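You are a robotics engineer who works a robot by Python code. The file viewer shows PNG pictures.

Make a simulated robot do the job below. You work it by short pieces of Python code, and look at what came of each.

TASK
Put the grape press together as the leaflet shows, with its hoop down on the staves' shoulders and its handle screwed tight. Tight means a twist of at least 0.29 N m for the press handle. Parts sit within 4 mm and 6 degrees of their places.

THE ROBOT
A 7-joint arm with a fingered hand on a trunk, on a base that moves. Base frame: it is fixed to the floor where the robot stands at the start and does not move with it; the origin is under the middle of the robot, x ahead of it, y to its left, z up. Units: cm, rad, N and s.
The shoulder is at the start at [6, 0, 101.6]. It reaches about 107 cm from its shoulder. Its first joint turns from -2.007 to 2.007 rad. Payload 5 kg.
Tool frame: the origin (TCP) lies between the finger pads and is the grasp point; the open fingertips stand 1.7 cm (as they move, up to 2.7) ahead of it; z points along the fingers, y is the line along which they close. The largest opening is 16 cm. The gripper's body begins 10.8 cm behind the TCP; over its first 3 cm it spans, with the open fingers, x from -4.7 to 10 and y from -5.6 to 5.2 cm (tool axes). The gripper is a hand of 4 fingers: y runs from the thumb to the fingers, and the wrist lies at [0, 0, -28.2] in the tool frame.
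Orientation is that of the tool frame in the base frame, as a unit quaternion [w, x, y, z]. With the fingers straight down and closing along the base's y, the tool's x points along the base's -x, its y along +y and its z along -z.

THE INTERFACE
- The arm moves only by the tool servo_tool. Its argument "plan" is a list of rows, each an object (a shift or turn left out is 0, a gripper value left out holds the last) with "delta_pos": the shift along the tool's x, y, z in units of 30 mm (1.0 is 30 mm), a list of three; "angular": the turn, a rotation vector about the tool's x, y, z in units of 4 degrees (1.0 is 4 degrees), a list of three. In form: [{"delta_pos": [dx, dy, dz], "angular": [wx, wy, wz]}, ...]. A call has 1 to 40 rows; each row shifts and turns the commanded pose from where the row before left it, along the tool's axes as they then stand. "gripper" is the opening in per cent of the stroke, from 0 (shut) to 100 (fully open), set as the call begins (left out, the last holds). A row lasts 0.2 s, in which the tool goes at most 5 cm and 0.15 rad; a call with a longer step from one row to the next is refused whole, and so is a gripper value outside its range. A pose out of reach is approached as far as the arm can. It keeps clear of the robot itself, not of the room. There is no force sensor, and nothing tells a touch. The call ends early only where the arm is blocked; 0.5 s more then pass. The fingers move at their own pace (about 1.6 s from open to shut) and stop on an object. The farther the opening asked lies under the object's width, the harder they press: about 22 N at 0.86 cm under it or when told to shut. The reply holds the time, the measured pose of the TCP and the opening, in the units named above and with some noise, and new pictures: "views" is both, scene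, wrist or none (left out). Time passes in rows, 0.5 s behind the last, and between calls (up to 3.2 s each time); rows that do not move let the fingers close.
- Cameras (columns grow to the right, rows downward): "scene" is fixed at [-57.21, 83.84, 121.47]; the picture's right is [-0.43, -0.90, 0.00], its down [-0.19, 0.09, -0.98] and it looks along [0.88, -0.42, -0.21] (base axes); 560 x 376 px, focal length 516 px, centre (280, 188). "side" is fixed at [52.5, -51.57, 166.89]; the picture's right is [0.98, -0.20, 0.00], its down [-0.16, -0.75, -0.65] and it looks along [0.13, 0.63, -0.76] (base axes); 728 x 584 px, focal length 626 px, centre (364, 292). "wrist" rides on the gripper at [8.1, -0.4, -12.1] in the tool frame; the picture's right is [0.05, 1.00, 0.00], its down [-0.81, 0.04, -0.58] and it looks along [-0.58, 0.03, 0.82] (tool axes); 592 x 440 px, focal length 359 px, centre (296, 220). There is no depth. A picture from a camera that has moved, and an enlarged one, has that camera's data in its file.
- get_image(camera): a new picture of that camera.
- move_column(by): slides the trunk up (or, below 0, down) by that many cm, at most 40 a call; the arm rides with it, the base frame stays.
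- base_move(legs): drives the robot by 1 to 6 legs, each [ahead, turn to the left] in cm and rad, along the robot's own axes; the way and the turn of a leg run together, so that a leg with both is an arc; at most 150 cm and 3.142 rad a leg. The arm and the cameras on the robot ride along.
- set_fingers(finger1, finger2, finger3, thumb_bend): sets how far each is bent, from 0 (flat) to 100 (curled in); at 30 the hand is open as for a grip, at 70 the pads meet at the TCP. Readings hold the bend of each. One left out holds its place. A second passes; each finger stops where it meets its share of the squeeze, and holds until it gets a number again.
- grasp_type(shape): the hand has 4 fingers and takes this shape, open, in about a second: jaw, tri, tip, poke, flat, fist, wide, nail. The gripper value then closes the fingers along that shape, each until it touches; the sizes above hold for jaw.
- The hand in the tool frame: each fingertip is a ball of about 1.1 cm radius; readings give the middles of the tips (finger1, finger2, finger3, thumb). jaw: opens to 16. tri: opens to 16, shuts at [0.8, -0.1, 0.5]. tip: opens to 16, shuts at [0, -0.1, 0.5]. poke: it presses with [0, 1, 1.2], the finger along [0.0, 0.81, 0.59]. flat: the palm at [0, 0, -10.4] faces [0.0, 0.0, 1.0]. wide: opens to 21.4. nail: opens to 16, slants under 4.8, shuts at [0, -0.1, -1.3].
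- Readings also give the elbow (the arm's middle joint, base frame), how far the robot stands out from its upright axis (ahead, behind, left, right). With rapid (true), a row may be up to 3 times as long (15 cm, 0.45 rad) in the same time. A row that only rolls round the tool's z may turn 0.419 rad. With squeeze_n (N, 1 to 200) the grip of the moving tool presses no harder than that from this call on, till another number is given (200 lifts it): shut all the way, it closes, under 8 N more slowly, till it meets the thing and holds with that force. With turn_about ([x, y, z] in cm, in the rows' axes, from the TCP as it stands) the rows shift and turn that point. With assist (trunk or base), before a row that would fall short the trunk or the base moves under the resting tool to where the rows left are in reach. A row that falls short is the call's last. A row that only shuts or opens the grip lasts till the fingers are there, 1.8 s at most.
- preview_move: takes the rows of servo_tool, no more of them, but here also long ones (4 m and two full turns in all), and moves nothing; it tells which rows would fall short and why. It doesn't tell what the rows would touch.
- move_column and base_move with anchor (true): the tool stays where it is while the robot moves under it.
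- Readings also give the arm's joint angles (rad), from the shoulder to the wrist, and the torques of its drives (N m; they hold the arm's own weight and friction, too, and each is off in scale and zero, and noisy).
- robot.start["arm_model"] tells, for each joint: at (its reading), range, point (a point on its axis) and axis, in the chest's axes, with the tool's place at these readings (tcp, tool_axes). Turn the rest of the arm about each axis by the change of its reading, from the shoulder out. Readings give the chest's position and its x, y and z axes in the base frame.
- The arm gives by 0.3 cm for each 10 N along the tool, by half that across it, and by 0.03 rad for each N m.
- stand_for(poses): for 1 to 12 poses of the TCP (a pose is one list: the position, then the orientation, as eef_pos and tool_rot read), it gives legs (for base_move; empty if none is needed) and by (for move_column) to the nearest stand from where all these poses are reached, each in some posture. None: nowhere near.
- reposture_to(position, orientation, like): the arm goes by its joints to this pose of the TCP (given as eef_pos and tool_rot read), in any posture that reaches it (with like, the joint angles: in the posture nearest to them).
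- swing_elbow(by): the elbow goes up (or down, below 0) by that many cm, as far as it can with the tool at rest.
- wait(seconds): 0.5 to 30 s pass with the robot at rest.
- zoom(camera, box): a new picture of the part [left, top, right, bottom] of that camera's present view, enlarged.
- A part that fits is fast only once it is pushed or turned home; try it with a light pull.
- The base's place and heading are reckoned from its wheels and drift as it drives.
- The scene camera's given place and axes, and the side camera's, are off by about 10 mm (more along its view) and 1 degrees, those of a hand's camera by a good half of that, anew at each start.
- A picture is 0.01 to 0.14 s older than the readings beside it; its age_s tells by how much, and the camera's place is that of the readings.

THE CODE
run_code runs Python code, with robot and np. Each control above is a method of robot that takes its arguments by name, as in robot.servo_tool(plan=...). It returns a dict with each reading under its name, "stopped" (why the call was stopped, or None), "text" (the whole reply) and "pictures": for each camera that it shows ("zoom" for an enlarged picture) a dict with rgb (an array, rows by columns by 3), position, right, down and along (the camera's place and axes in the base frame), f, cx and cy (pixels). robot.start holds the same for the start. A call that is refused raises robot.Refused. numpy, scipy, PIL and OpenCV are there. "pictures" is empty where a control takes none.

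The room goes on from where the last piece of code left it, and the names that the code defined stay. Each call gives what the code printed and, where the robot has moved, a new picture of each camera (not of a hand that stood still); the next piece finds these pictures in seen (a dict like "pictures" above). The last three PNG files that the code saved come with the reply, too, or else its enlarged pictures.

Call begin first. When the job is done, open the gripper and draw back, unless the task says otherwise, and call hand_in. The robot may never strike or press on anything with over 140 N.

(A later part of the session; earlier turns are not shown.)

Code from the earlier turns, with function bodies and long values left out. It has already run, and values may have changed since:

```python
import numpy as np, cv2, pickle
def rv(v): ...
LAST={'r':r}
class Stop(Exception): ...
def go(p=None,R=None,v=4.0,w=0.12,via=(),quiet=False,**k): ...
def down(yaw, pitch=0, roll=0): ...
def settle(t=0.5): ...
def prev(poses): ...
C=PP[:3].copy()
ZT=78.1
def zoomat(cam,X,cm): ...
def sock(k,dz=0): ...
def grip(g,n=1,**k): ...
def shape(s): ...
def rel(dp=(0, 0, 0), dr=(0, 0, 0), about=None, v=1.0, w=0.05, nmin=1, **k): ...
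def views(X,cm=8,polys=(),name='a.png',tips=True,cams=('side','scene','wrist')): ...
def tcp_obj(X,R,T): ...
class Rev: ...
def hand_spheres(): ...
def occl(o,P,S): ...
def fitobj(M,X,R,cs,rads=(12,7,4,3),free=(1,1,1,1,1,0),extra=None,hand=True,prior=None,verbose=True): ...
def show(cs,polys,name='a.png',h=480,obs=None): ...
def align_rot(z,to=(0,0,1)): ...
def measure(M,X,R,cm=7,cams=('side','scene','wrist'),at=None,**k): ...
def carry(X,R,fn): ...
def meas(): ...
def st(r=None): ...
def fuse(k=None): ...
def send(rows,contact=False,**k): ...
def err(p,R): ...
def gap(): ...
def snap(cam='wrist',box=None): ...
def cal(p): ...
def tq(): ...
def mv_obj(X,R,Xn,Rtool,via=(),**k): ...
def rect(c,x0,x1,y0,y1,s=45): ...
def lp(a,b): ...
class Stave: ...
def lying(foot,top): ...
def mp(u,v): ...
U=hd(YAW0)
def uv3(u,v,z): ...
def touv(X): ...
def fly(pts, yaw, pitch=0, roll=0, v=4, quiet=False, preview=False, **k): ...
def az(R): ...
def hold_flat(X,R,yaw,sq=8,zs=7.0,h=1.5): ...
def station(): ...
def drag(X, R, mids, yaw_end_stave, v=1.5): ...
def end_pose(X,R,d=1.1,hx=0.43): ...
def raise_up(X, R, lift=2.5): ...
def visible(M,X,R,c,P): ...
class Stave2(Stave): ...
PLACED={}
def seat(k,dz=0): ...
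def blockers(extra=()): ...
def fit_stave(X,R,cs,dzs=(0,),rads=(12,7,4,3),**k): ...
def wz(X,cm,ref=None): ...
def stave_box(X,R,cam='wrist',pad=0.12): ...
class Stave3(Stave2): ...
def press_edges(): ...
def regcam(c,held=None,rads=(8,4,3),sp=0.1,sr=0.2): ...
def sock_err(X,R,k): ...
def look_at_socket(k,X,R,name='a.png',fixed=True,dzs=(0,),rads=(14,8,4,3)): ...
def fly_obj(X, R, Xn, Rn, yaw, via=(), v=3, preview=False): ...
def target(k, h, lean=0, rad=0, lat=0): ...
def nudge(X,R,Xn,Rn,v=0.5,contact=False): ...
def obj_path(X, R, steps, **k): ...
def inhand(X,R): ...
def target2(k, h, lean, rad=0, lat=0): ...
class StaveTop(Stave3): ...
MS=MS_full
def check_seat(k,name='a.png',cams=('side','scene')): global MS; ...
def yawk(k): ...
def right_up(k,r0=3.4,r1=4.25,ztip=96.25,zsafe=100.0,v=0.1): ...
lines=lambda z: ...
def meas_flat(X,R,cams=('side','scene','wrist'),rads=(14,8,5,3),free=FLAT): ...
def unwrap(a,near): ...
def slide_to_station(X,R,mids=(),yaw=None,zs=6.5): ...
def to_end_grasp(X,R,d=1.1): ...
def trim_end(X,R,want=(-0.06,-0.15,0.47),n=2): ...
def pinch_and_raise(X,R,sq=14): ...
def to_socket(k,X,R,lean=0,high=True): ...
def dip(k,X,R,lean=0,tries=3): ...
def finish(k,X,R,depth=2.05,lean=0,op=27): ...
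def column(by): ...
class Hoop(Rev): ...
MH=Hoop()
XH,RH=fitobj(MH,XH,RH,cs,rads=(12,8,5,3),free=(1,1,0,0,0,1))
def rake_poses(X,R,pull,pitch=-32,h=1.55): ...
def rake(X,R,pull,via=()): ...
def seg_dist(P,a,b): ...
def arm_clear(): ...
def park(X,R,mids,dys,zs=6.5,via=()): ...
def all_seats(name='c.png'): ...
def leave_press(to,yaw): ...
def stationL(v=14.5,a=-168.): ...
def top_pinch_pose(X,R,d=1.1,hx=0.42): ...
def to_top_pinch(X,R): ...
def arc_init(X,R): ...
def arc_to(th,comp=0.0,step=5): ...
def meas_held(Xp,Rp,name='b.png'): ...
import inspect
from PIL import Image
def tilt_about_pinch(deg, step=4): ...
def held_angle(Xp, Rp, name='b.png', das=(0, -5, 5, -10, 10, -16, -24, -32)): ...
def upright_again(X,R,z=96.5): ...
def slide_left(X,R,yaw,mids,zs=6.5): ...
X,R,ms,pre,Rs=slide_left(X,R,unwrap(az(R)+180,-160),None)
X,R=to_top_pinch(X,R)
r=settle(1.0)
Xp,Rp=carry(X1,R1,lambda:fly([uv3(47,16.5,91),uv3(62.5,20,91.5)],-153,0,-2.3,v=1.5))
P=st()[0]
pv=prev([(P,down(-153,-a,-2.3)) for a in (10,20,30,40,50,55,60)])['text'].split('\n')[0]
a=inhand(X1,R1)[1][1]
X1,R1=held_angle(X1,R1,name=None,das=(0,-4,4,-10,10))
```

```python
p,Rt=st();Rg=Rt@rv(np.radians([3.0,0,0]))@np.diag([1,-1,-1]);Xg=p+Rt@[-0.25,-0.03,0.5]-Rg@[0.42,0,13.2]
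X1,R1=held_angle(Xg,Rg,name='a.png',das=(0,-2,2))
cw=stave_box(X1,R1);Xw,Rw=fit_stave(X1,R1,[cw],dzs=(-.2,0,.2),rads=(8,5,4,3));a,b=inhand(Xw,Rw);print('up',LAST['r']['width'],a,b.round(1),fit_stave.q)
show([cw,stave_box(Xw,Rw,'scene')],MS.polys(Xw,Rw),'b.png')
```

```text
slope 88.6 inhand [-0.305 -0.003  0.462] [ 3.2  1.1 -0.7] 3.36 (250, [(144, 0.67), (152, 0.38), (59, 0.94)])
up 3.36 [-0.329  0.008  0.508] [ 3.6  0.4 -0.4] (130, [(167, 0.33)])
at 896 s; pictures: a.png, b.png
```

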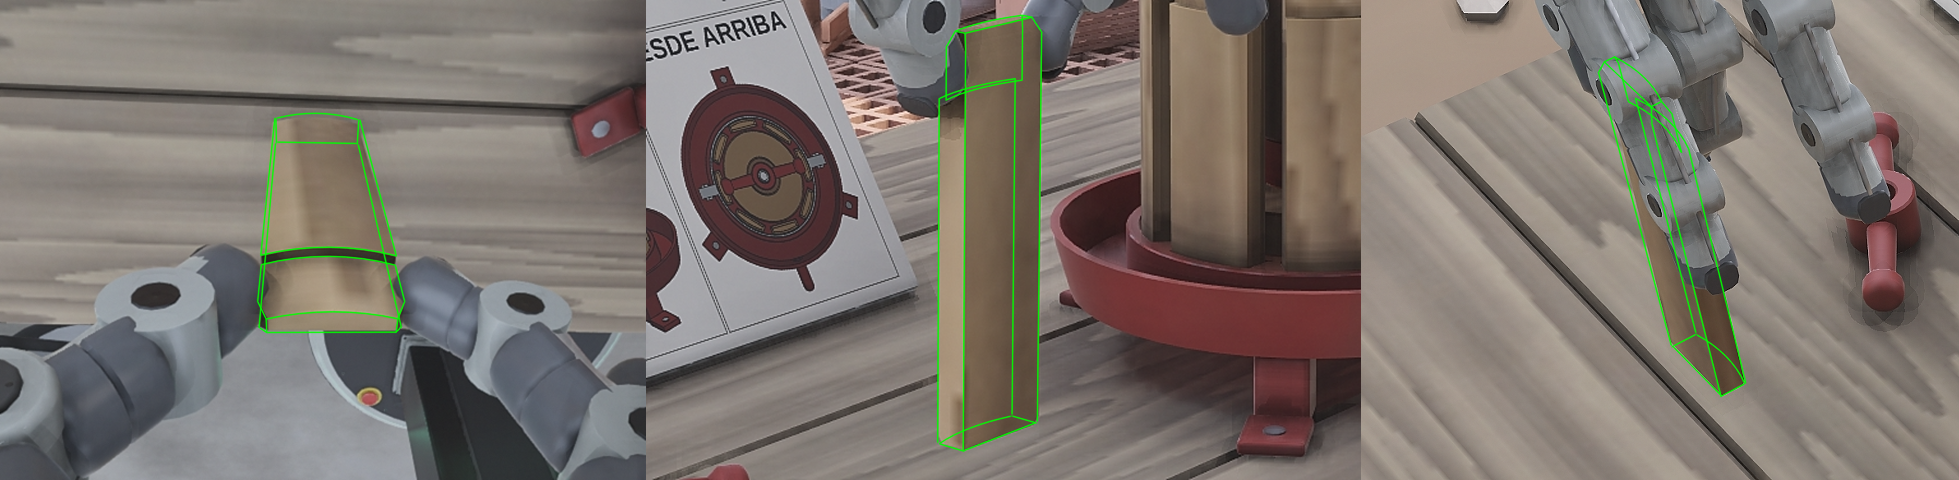

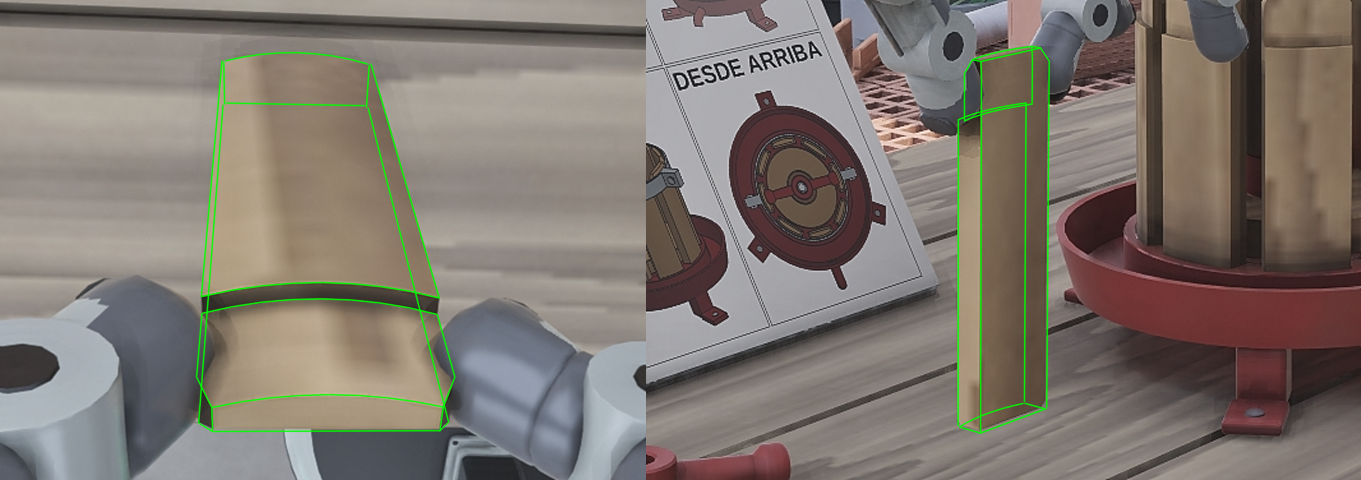

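```python
Xh,Rh=to_socket(4,Xw,Rw,4)
print(inhand(Xh,Rh),LAST['r']['joint angles'],gap())
views(Xh+[0,0,6],9,MS.polys(Xh,Rh)+[sock(4)],'a.png')
```

```text
wrist [ 1.672 -0.262  2.505] [-1.29  3.67 -0.01] (126, [(166, 0.34)]) (52, 0.25, array([-0.02, -0.01, -0.06]), array([-0.05,  0.04, -0.  ]))
(array([-0.242, -0.047,  0.58 ]), array([ 2.356,  0.702, -0.302])) [-0.408, 0.41, -0.318, 2.262, 0.3, 0.513, -1.993] [-0.13  0.04 -0.09 -0.04  0.18 -0.04]
at 906 s; pictures: scene, wrist, side, a.png
```

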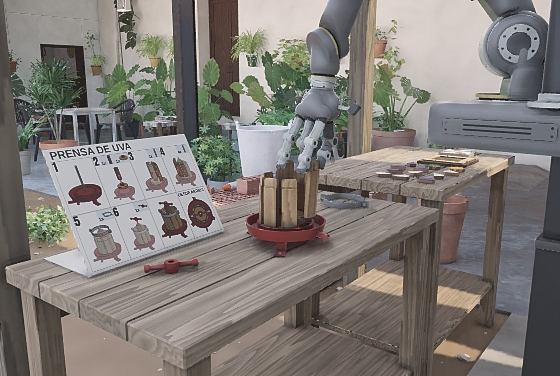

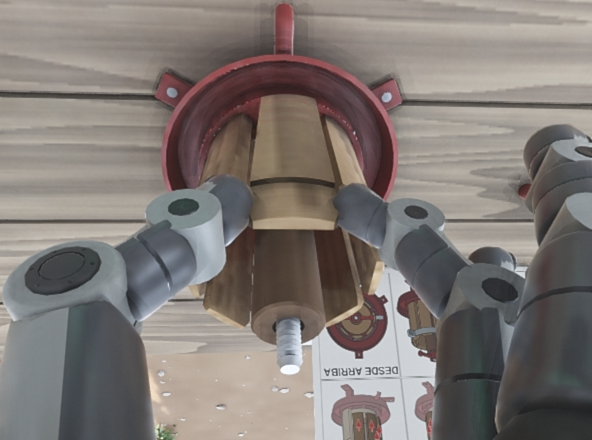

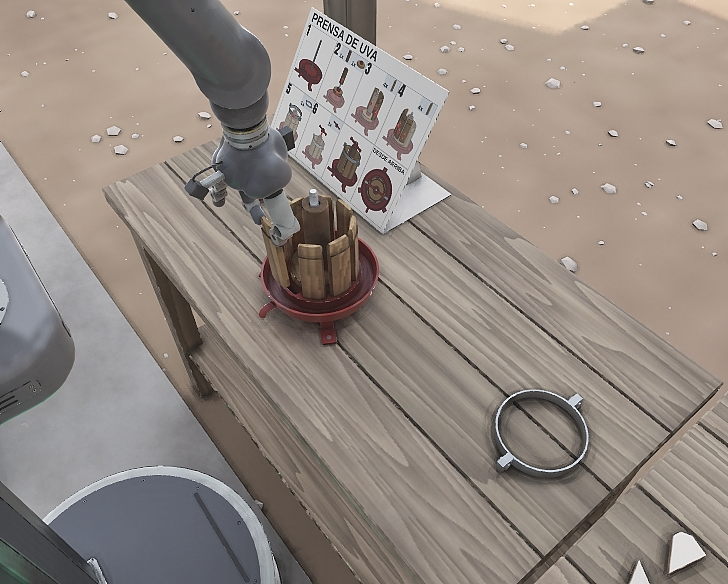

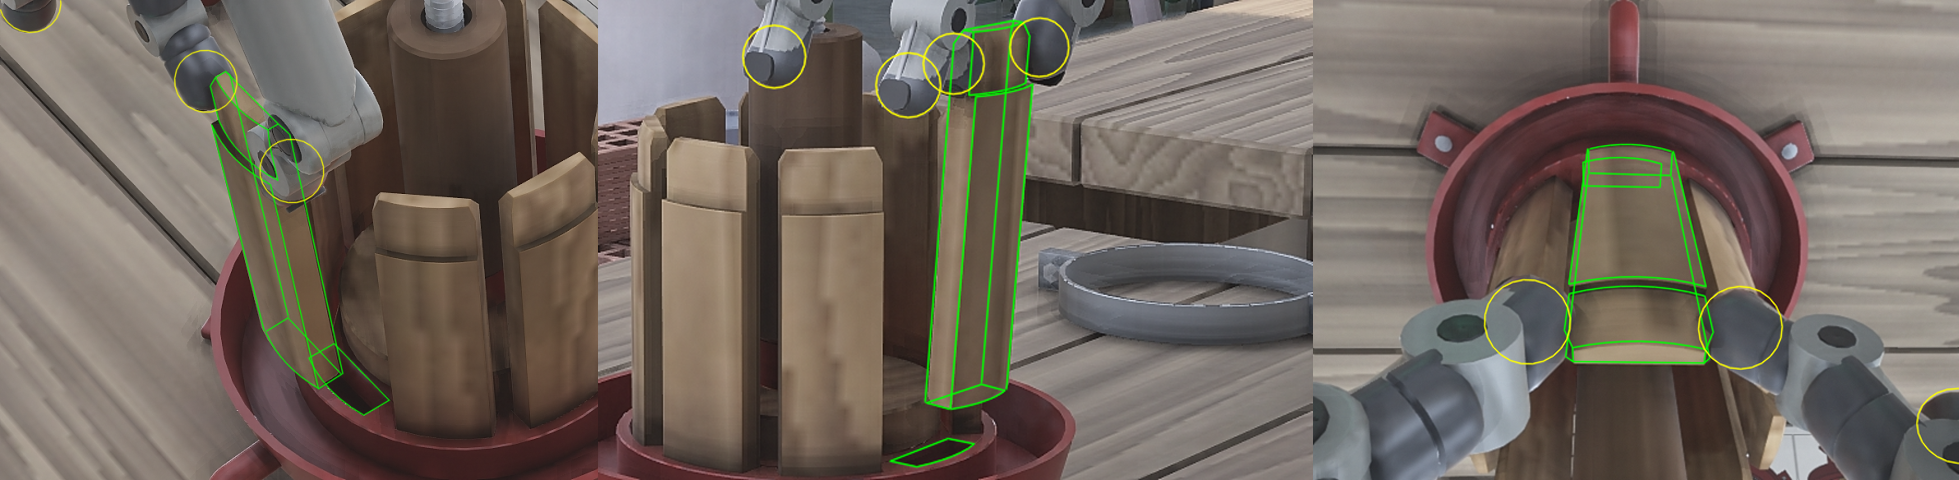

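```python
Xh,Rh=dip(4,Xh,Rh,4)
```

```text
wrist [0.317 0.066 2.197] [0.11 3.94 0.29] (129, [(168, 0.37)]) (88, 0.26, array([ 0.03, -0.07, -0.05]), array([-0.1 , -0.04,  0.27]))
wrist [-0.063 -0.037  0.883] [-0.15  4.09 -0.34] (126, [(168, 0.4)]) (80, 0.3, array([ 0.07, -0.03, -0.05]), array([-0.02, -0.03, -0.  ]))
wrist [ 0.063 -0.039  0.349] [ 0.03  3.96 -0.01] (127, [(168, 0.4)]) (80, 0.23, array([-0.  , -0.03, -0.03]), array([-0.1 ,  0.  , -0.03]))
wrist [-0.078  0.058 -0.326] [-0.03  4.11 -0.01] (125, [(167, 0.46)]) (76, 0.35, array([-0.01, -0.03,  0.08]), array([-0.06, -0.09, -0.02]))
dip [ 0.1  -0.02 -0.02  0.03  0.02 -0.21] 3.31 [-0.274 -0.119  0.451]
at 910 s; pictures: scene, wrist, side, a.png
```

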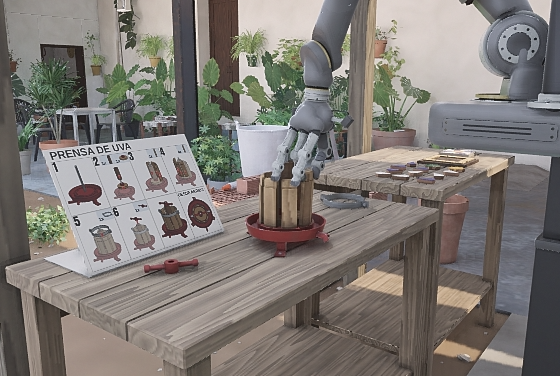

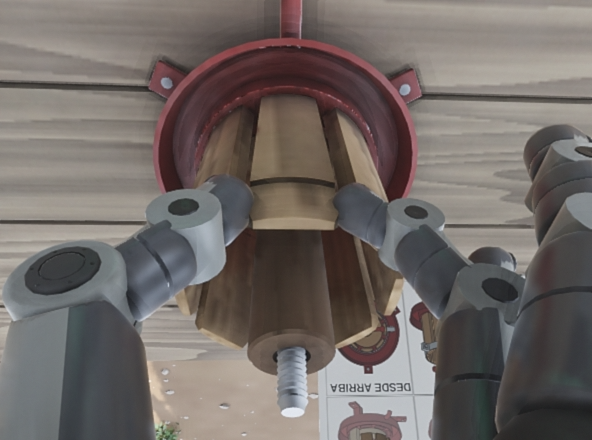

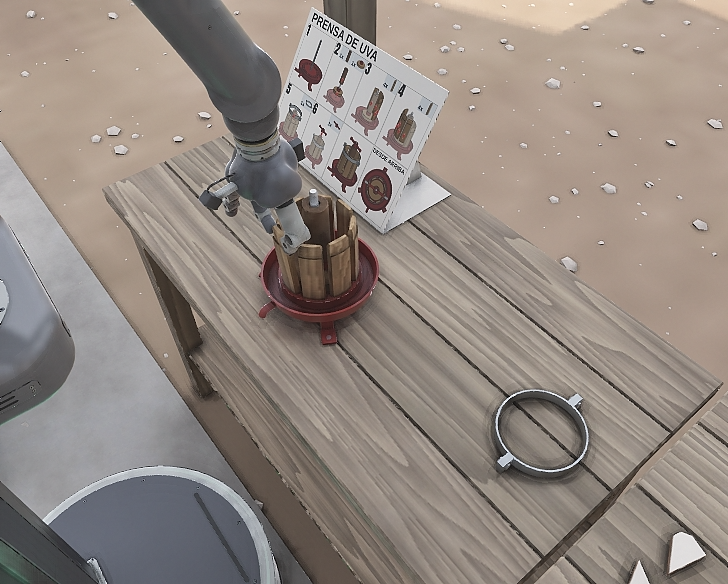

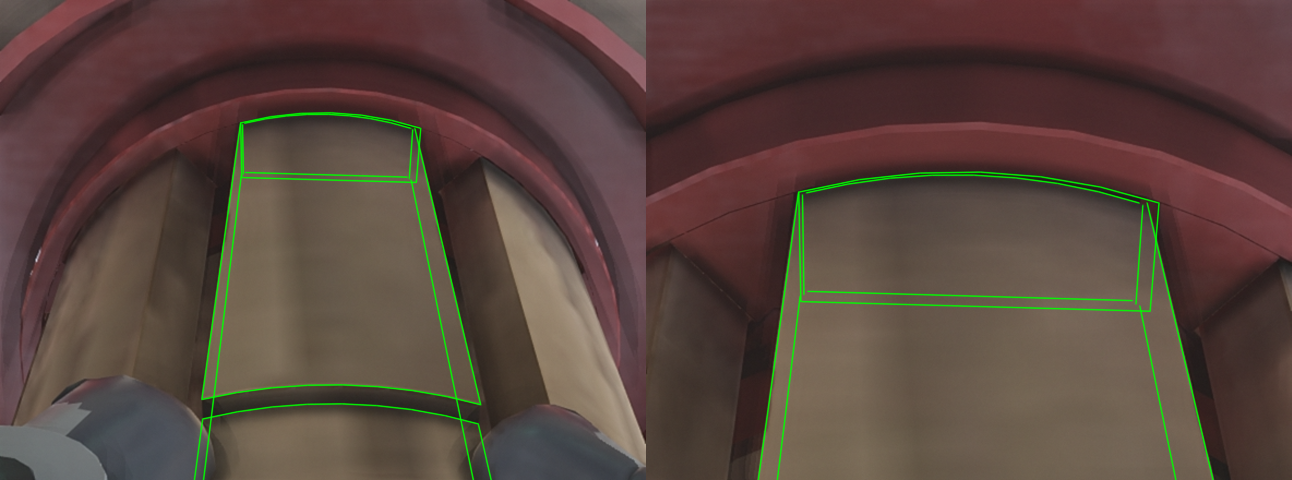

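```python
X,R=finish(4,Xh,Rh,1.25,4,26)
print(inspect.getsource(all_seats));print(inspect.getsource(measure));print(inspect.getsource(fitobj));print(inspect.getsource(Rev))
```

```text
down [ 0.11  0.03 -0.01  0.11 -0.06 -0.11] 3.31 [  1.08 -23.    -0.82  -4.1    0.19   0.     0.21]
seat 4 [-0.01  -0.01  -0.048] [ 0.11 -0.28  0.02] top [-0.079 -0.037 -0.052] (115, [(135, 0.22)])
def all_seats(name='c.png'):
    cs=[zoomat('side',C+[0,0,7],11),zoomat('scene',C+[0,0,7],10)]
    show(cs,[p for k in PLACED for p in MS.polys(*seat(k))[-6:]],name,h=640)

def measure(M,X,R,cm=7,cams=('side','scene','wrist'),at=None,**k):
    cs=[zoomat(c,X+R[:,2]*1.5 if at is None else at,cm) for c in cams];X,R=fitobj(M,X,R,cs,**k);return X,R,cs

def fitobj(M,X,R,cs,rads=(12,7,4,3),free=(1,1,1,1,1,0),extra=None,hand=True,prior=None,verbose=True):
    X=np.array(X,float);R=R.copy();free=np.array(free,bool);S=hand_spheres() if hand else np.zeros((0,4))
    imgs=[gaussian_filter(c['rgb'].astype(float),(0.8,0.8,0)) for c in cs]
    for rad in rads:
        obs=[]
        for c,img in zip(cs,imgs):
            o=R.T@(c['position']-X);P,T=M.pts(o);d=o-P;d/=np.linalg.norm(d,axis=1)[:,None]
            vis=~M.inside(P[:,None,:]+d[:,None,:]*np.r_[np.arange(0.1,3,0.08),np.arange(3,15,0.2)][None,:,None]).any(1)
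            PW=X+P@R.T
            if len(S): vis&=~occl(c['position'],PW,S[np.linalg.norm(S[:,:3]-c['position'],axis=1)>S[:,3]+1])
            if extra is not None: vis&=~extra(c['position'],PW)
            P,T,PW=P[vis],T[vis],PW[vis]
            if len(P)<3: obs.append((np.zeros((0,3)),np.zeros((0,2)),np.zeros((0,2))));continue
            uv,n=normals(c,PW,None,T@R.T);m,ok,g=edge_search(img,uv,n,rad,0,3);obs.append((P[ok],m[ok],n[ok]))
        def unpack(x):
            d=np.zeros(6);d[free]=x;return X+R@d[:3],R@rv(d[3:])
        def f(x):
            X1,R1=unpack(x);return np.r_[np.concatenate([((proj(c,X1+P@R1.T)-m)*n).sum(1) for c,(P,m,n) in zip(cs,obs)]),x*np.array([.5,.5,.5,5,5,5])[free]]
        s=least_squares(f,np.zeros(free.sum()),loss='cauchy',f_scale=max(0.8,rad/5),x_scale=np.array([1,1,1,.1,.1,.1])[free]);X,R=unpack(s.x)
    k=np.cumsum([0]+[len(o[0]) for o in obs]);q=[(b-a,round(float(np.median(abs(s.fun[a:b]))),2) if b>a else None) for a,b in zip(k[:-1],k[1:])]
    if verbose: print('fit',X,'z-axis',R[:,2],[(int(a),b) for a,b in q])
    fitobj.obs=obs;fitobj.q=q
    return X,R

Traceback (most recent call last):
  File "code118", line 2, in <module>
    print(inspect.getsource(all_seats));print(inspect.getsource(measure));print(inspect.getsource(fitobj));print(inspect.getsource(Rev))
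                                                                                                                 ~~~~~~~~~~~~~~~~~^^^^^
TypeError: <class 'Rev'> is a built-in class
at 916 s; pictures: scene, wrist, side, a.png
```

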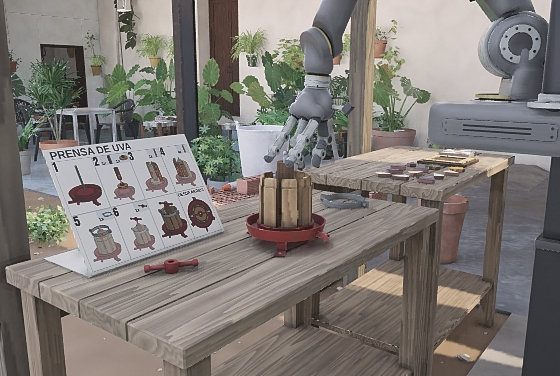

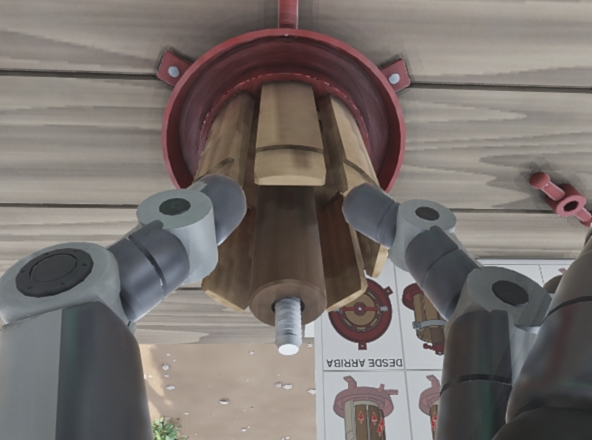

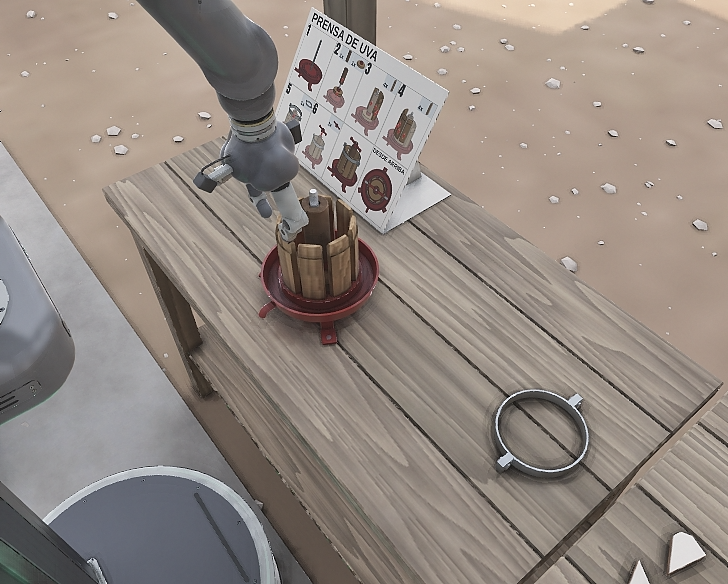

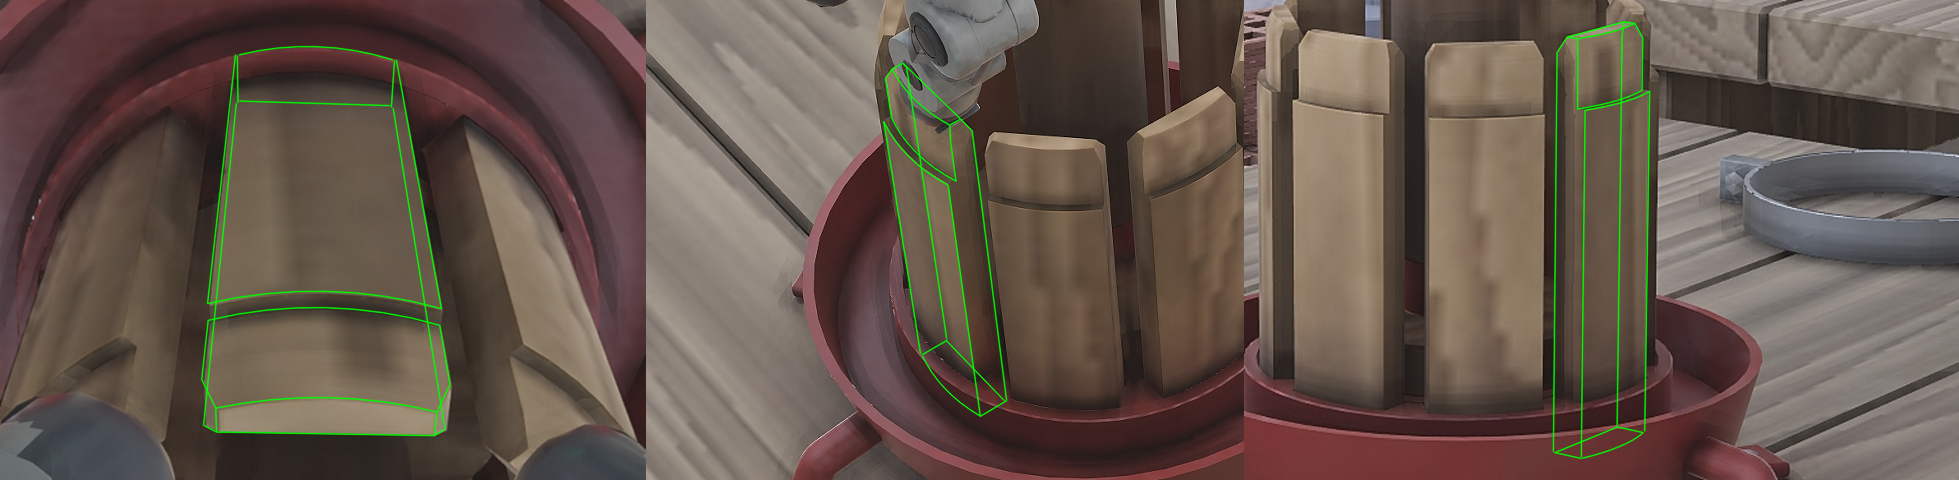

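```python
p=st()[0]
fly([np.r_[p[:2],108],np.r_[(C+U*4)[:2],113]],27)
shape('jaw');grip(100)
cw=zoomat('wrist',C+[0,0,12],9)
show([cw],[q for k in range(8) for q in MS.polys(*seat(k))[-6:]],'a.png',h=900)
Image.fromarray(cw['rgb']).save('b.png')
all_seats()
print(PLACED.keys())
```

```text
at [ 68.448  -4.947 112.88 ] gap [ 0.12  0.02 -0.1   0.07  0.12 -0.25] q [-0.49  0.49 -0.48  1.7  -0.06  1.18 -2.  ] w 4.02 cz 126.61
dict_keys([7, 1, 0, 6, 5, 3, 2, 4])
at 920 s; pictures: scene, wrist, side, a.png, b.png, c.png
```

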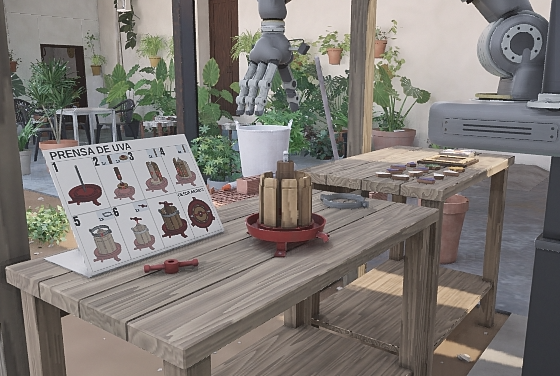

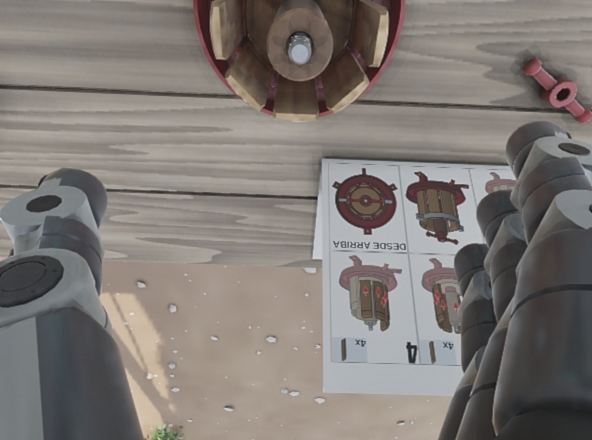

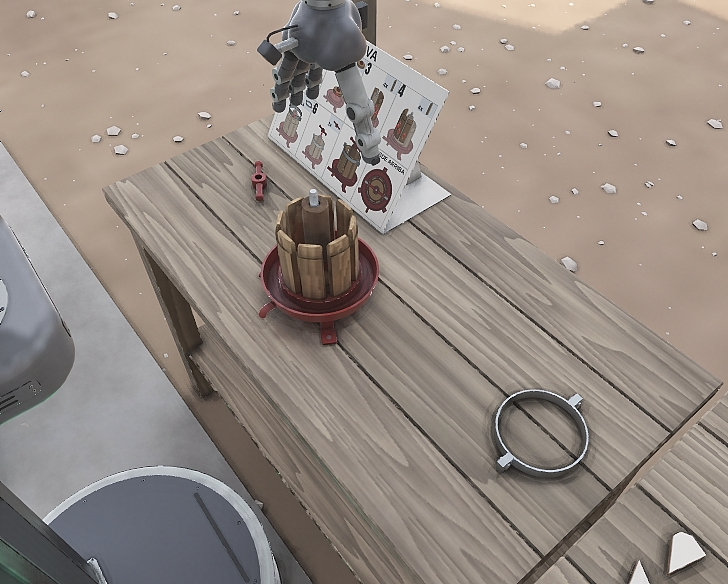

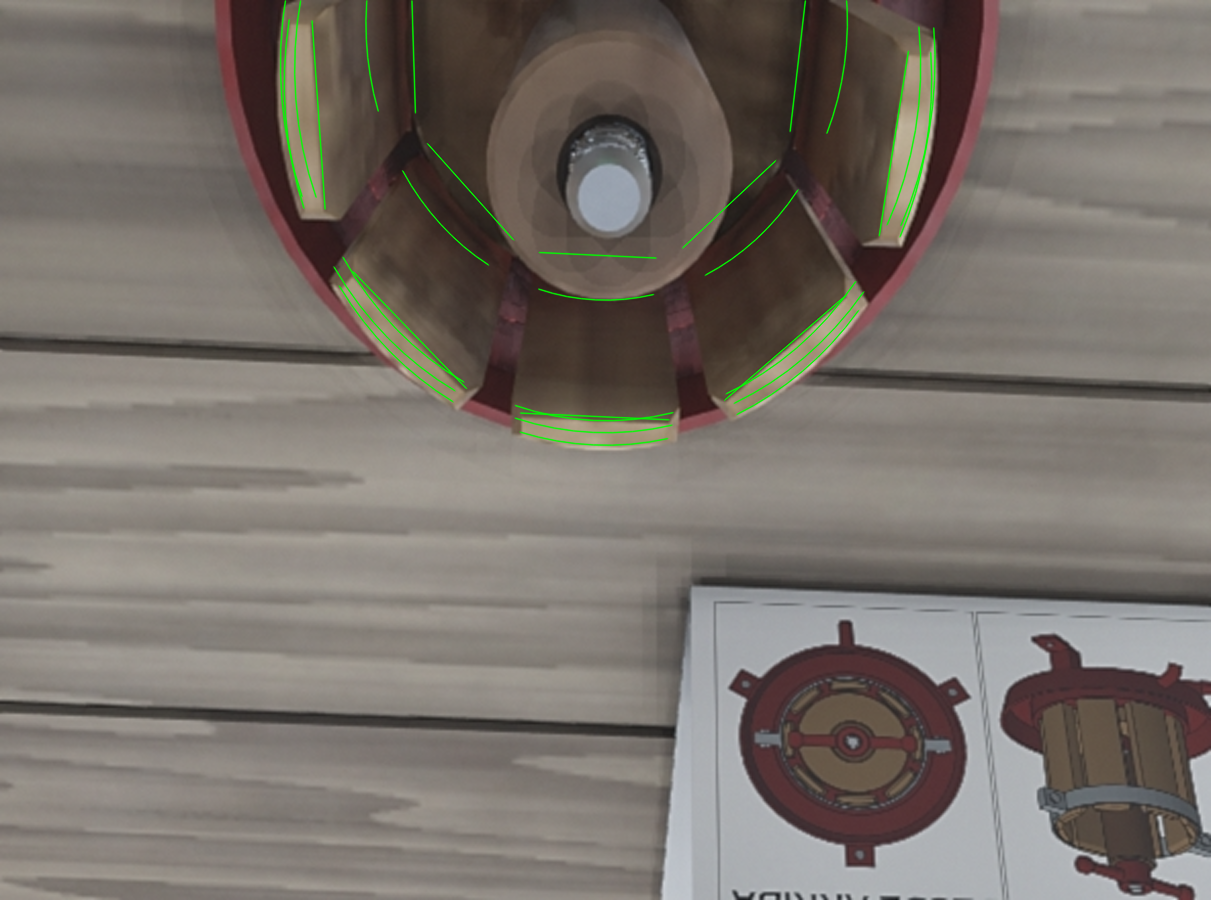

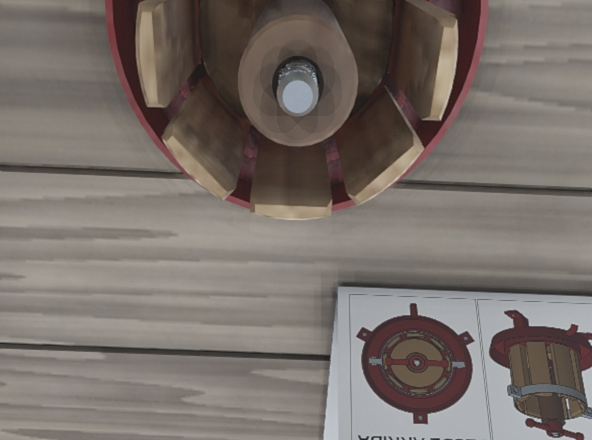

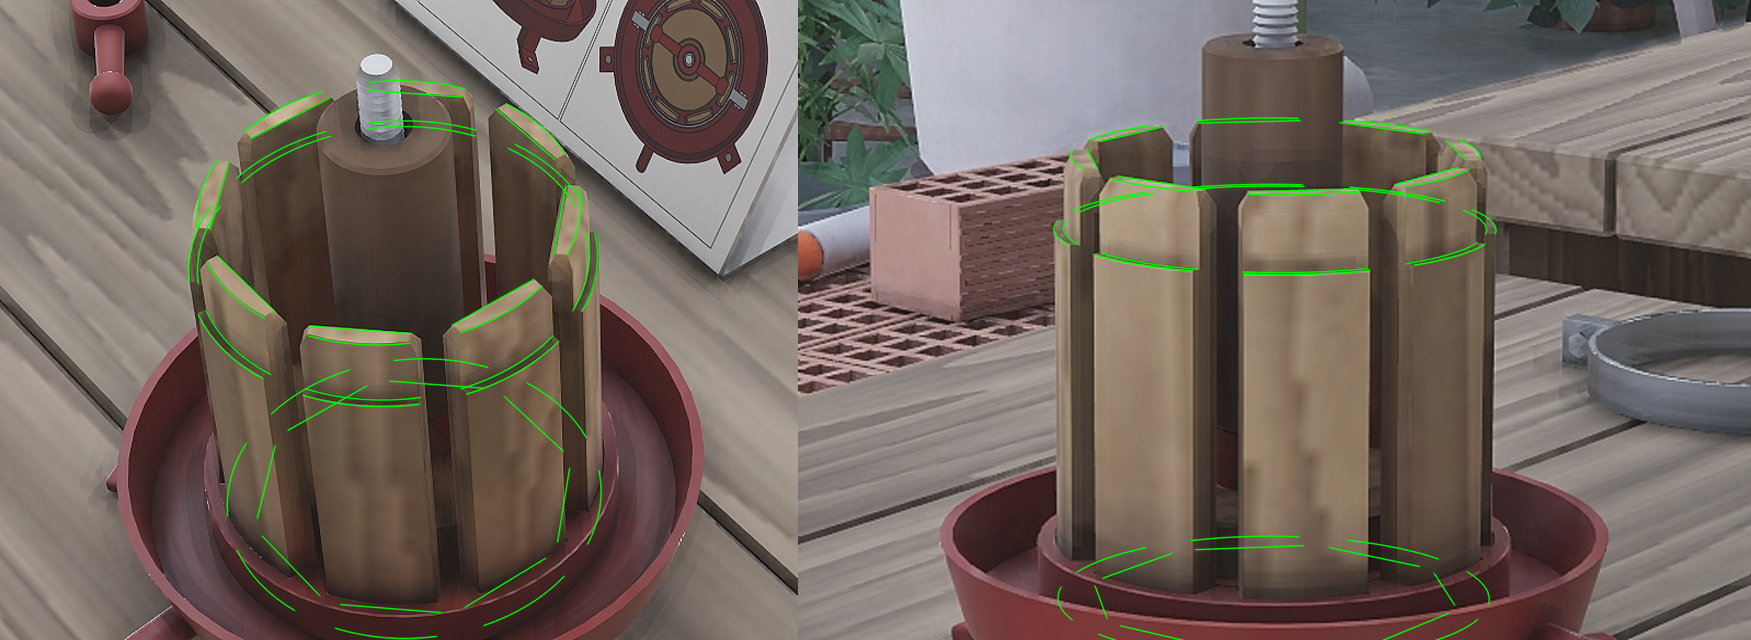

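```python
z1=robot.zoom(camera='wrist',box=[320,160,420,240])['pictures']['zoom']['rgb']
z2=robot.zoom(camera='wrist',box=[395,165,495,245])['pictures']['zoom']['rgb']
Image.fromarray(np.hstack([z1[::-1,::-1],z2[::-1,::-1]])).save('a.png')
z3=robot.zoom(camera='scene',box=[78,215,158,272])['pictures']['zoom']['rgb']
z4=robot.zoom(camera='scene',box=[148,195,228,252])['pictures']['zoom']['rgb']
Image.fromarray(np.hstack([z3,z4])).resize((2000,int(2000*z3.shape[0]/2/z3.shape[1]))).save('b.png')
z5=robot.zoom(camera='side',box=[478,378,608,488])['pictures']['zoom']['rgb'];Image.fromarray(z5).save('c.png')
```

```text
at 920 s; pictures: a.png, b.png, c.png
```

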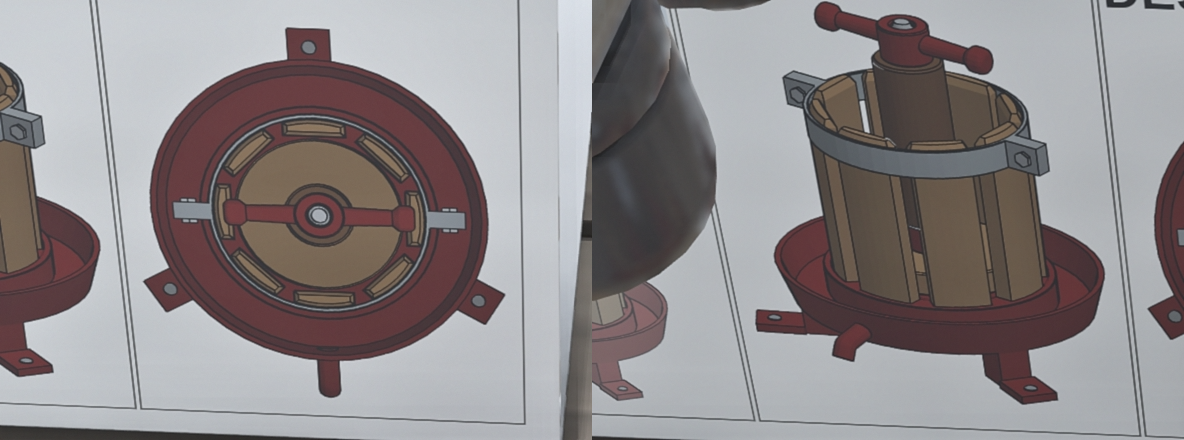

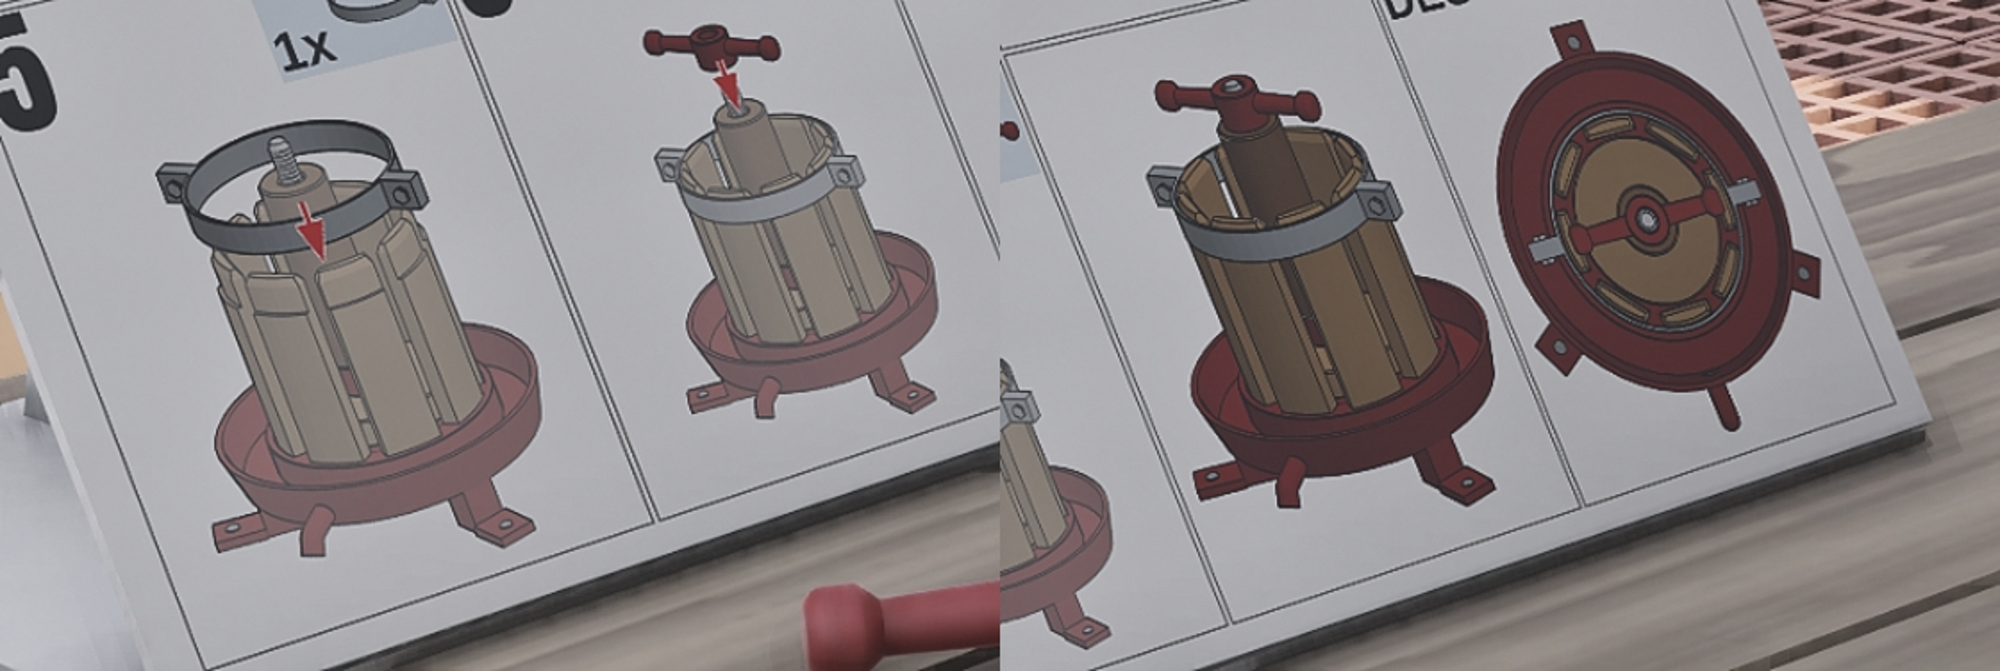

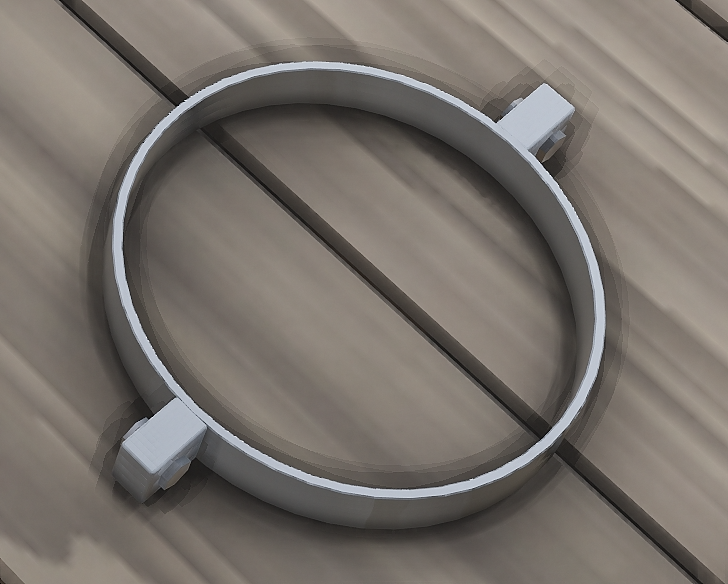

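```python
print(touv(XH),RH)
via=[uv3(66,-25,112),uv3(73,-49.8,98),np.r_[XH[:2],ZT+9]]
print(fly(via,-153,preview=True))
fly(via,-153,v=3);arm_clear()
XH,RH,cs=measure(MH,XH,RH,cm=10,cams=('side','wrist'),free=(1,1,0,0,0,1))
show(cs,MH.polys(XH,RH),'a.png');print(touv(XH),np.degrees(np.arctan2(RH[1,0],RH[0,0])),LAST['r']['fingertips'])
```

```text
[ 72.999 -49.808  78.1  ] [[ 0.884 -0.468  0.   ]
 [ 0.468  0.884  0.   ]
 [ 0.     0.     1.   ]]
every row is in reach
at [ 72.911 -49.737  87.16 ] gap [-0.1   0.02  0.05 -0.05  0.19 -0.16] q [ 0.14  1.45 -1.    0.98  0.73  1.39  0.15] w 15.85 cz 126.55
forearm to rod top 33.3 elbow [ 50.888 -20.113 129.07 ] wrist [ 73.002 -49.803 115.307]
fit [ 87.661 -11.185  78.1  ] z-axis [0. 0. 1.] [(215, 0.54), (192, 1.16)]
[ 73.003 -49.801  78.1  ] 28.481058262813313 [[3.05, 9.1, 0.62], [0.0, 8.97, 0.62], [-2.99, 9.14, 0.6], [-0.05, -9.21, 0.33]]
at 926 s; pictures: scene, wrist, side, a.png
```

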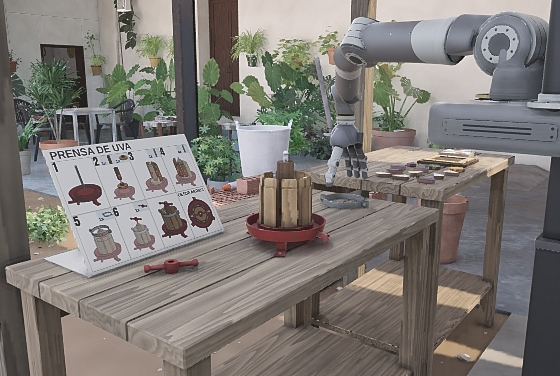

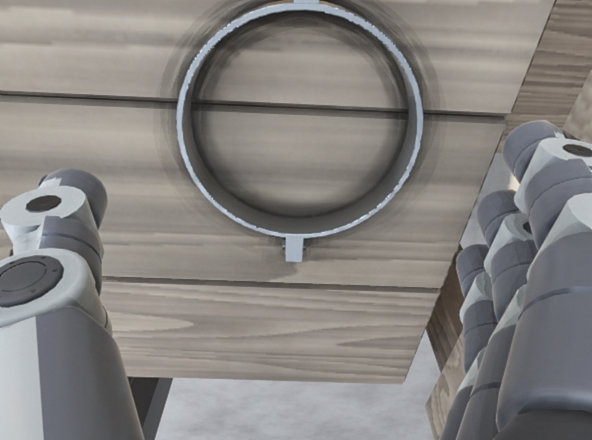

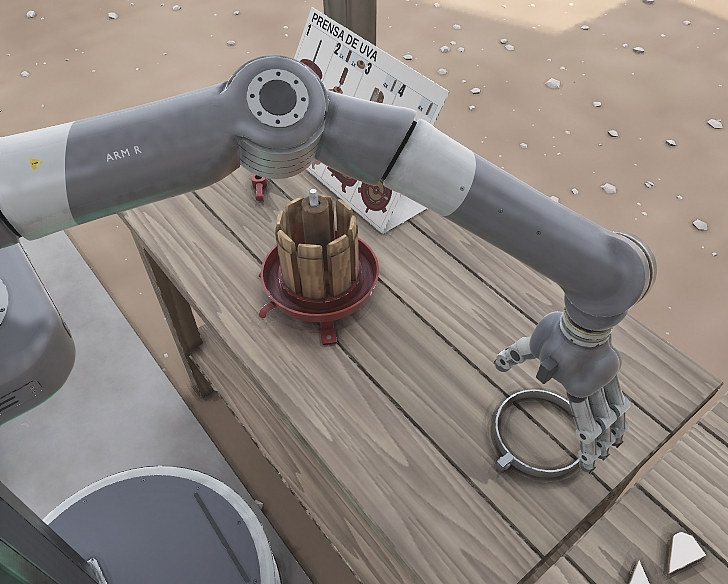

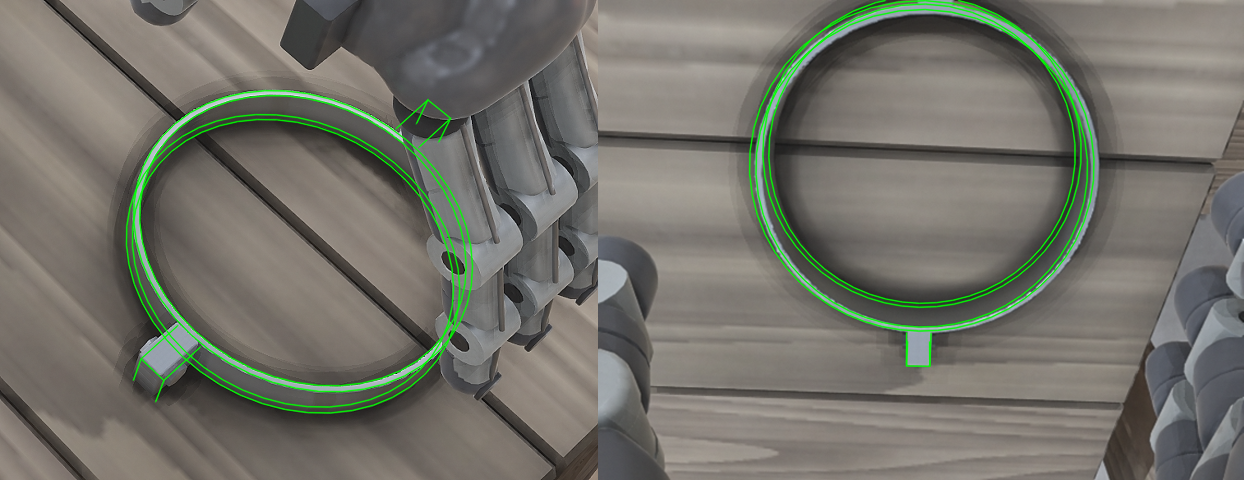

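```python
r=robot.swing_elbow(by=15);st(r);print(r['joint angles'],touv(np.array(r['elbow'])),gap())
yh=unwrap(np.degrees(np.arctan2(RH[1,0],RH[0,0]))+180,-153);Rg=down(yh)
pg=XH+[0,0,2.15]+Rg[:,1]*0.1
fly([pg+[0,0,3]],yh,v=2)
go(pg,Rg,v=0.6,contact=True);print(gap(),tq())
views(XH+[0,0,1],10,MH.polys(XH,RH),'a.png',) 
```

```text
[0.436, 1.244, -0.244, 0.984, -0.014, 1.105, 0.555] [ 46.871 -27.92  135.26 ] [-0.06 -0.01  0.05 -0.1  -0.05 -0.02]
at [ 73.128 -50.016  83.21 ] gap [ 0.14 -0.04 -0.04 -0.29 -0.07  0.01] q [ 0.44  1.32 -0.24  0.94 -0.    1.06  0.55] w 15.85 cz 126.62
at [ 87.74 -11.3   80.19] err [ 0.031 -0.027 -0.06 ] [-0.33 -0.08  0.01] q [ 0.45  1.38 -0.23  0.89  0.01  1.04  0.56] w 15.85 cz 126.62
[ 0.03 -0.03 -0.06 -0.33 -0.08  0.01] [  0.39 -37.7   -0.9   -6.72   0.09  -0.12   0.14]
at 932 s; pictures: scene, wrist, side, a.png
```

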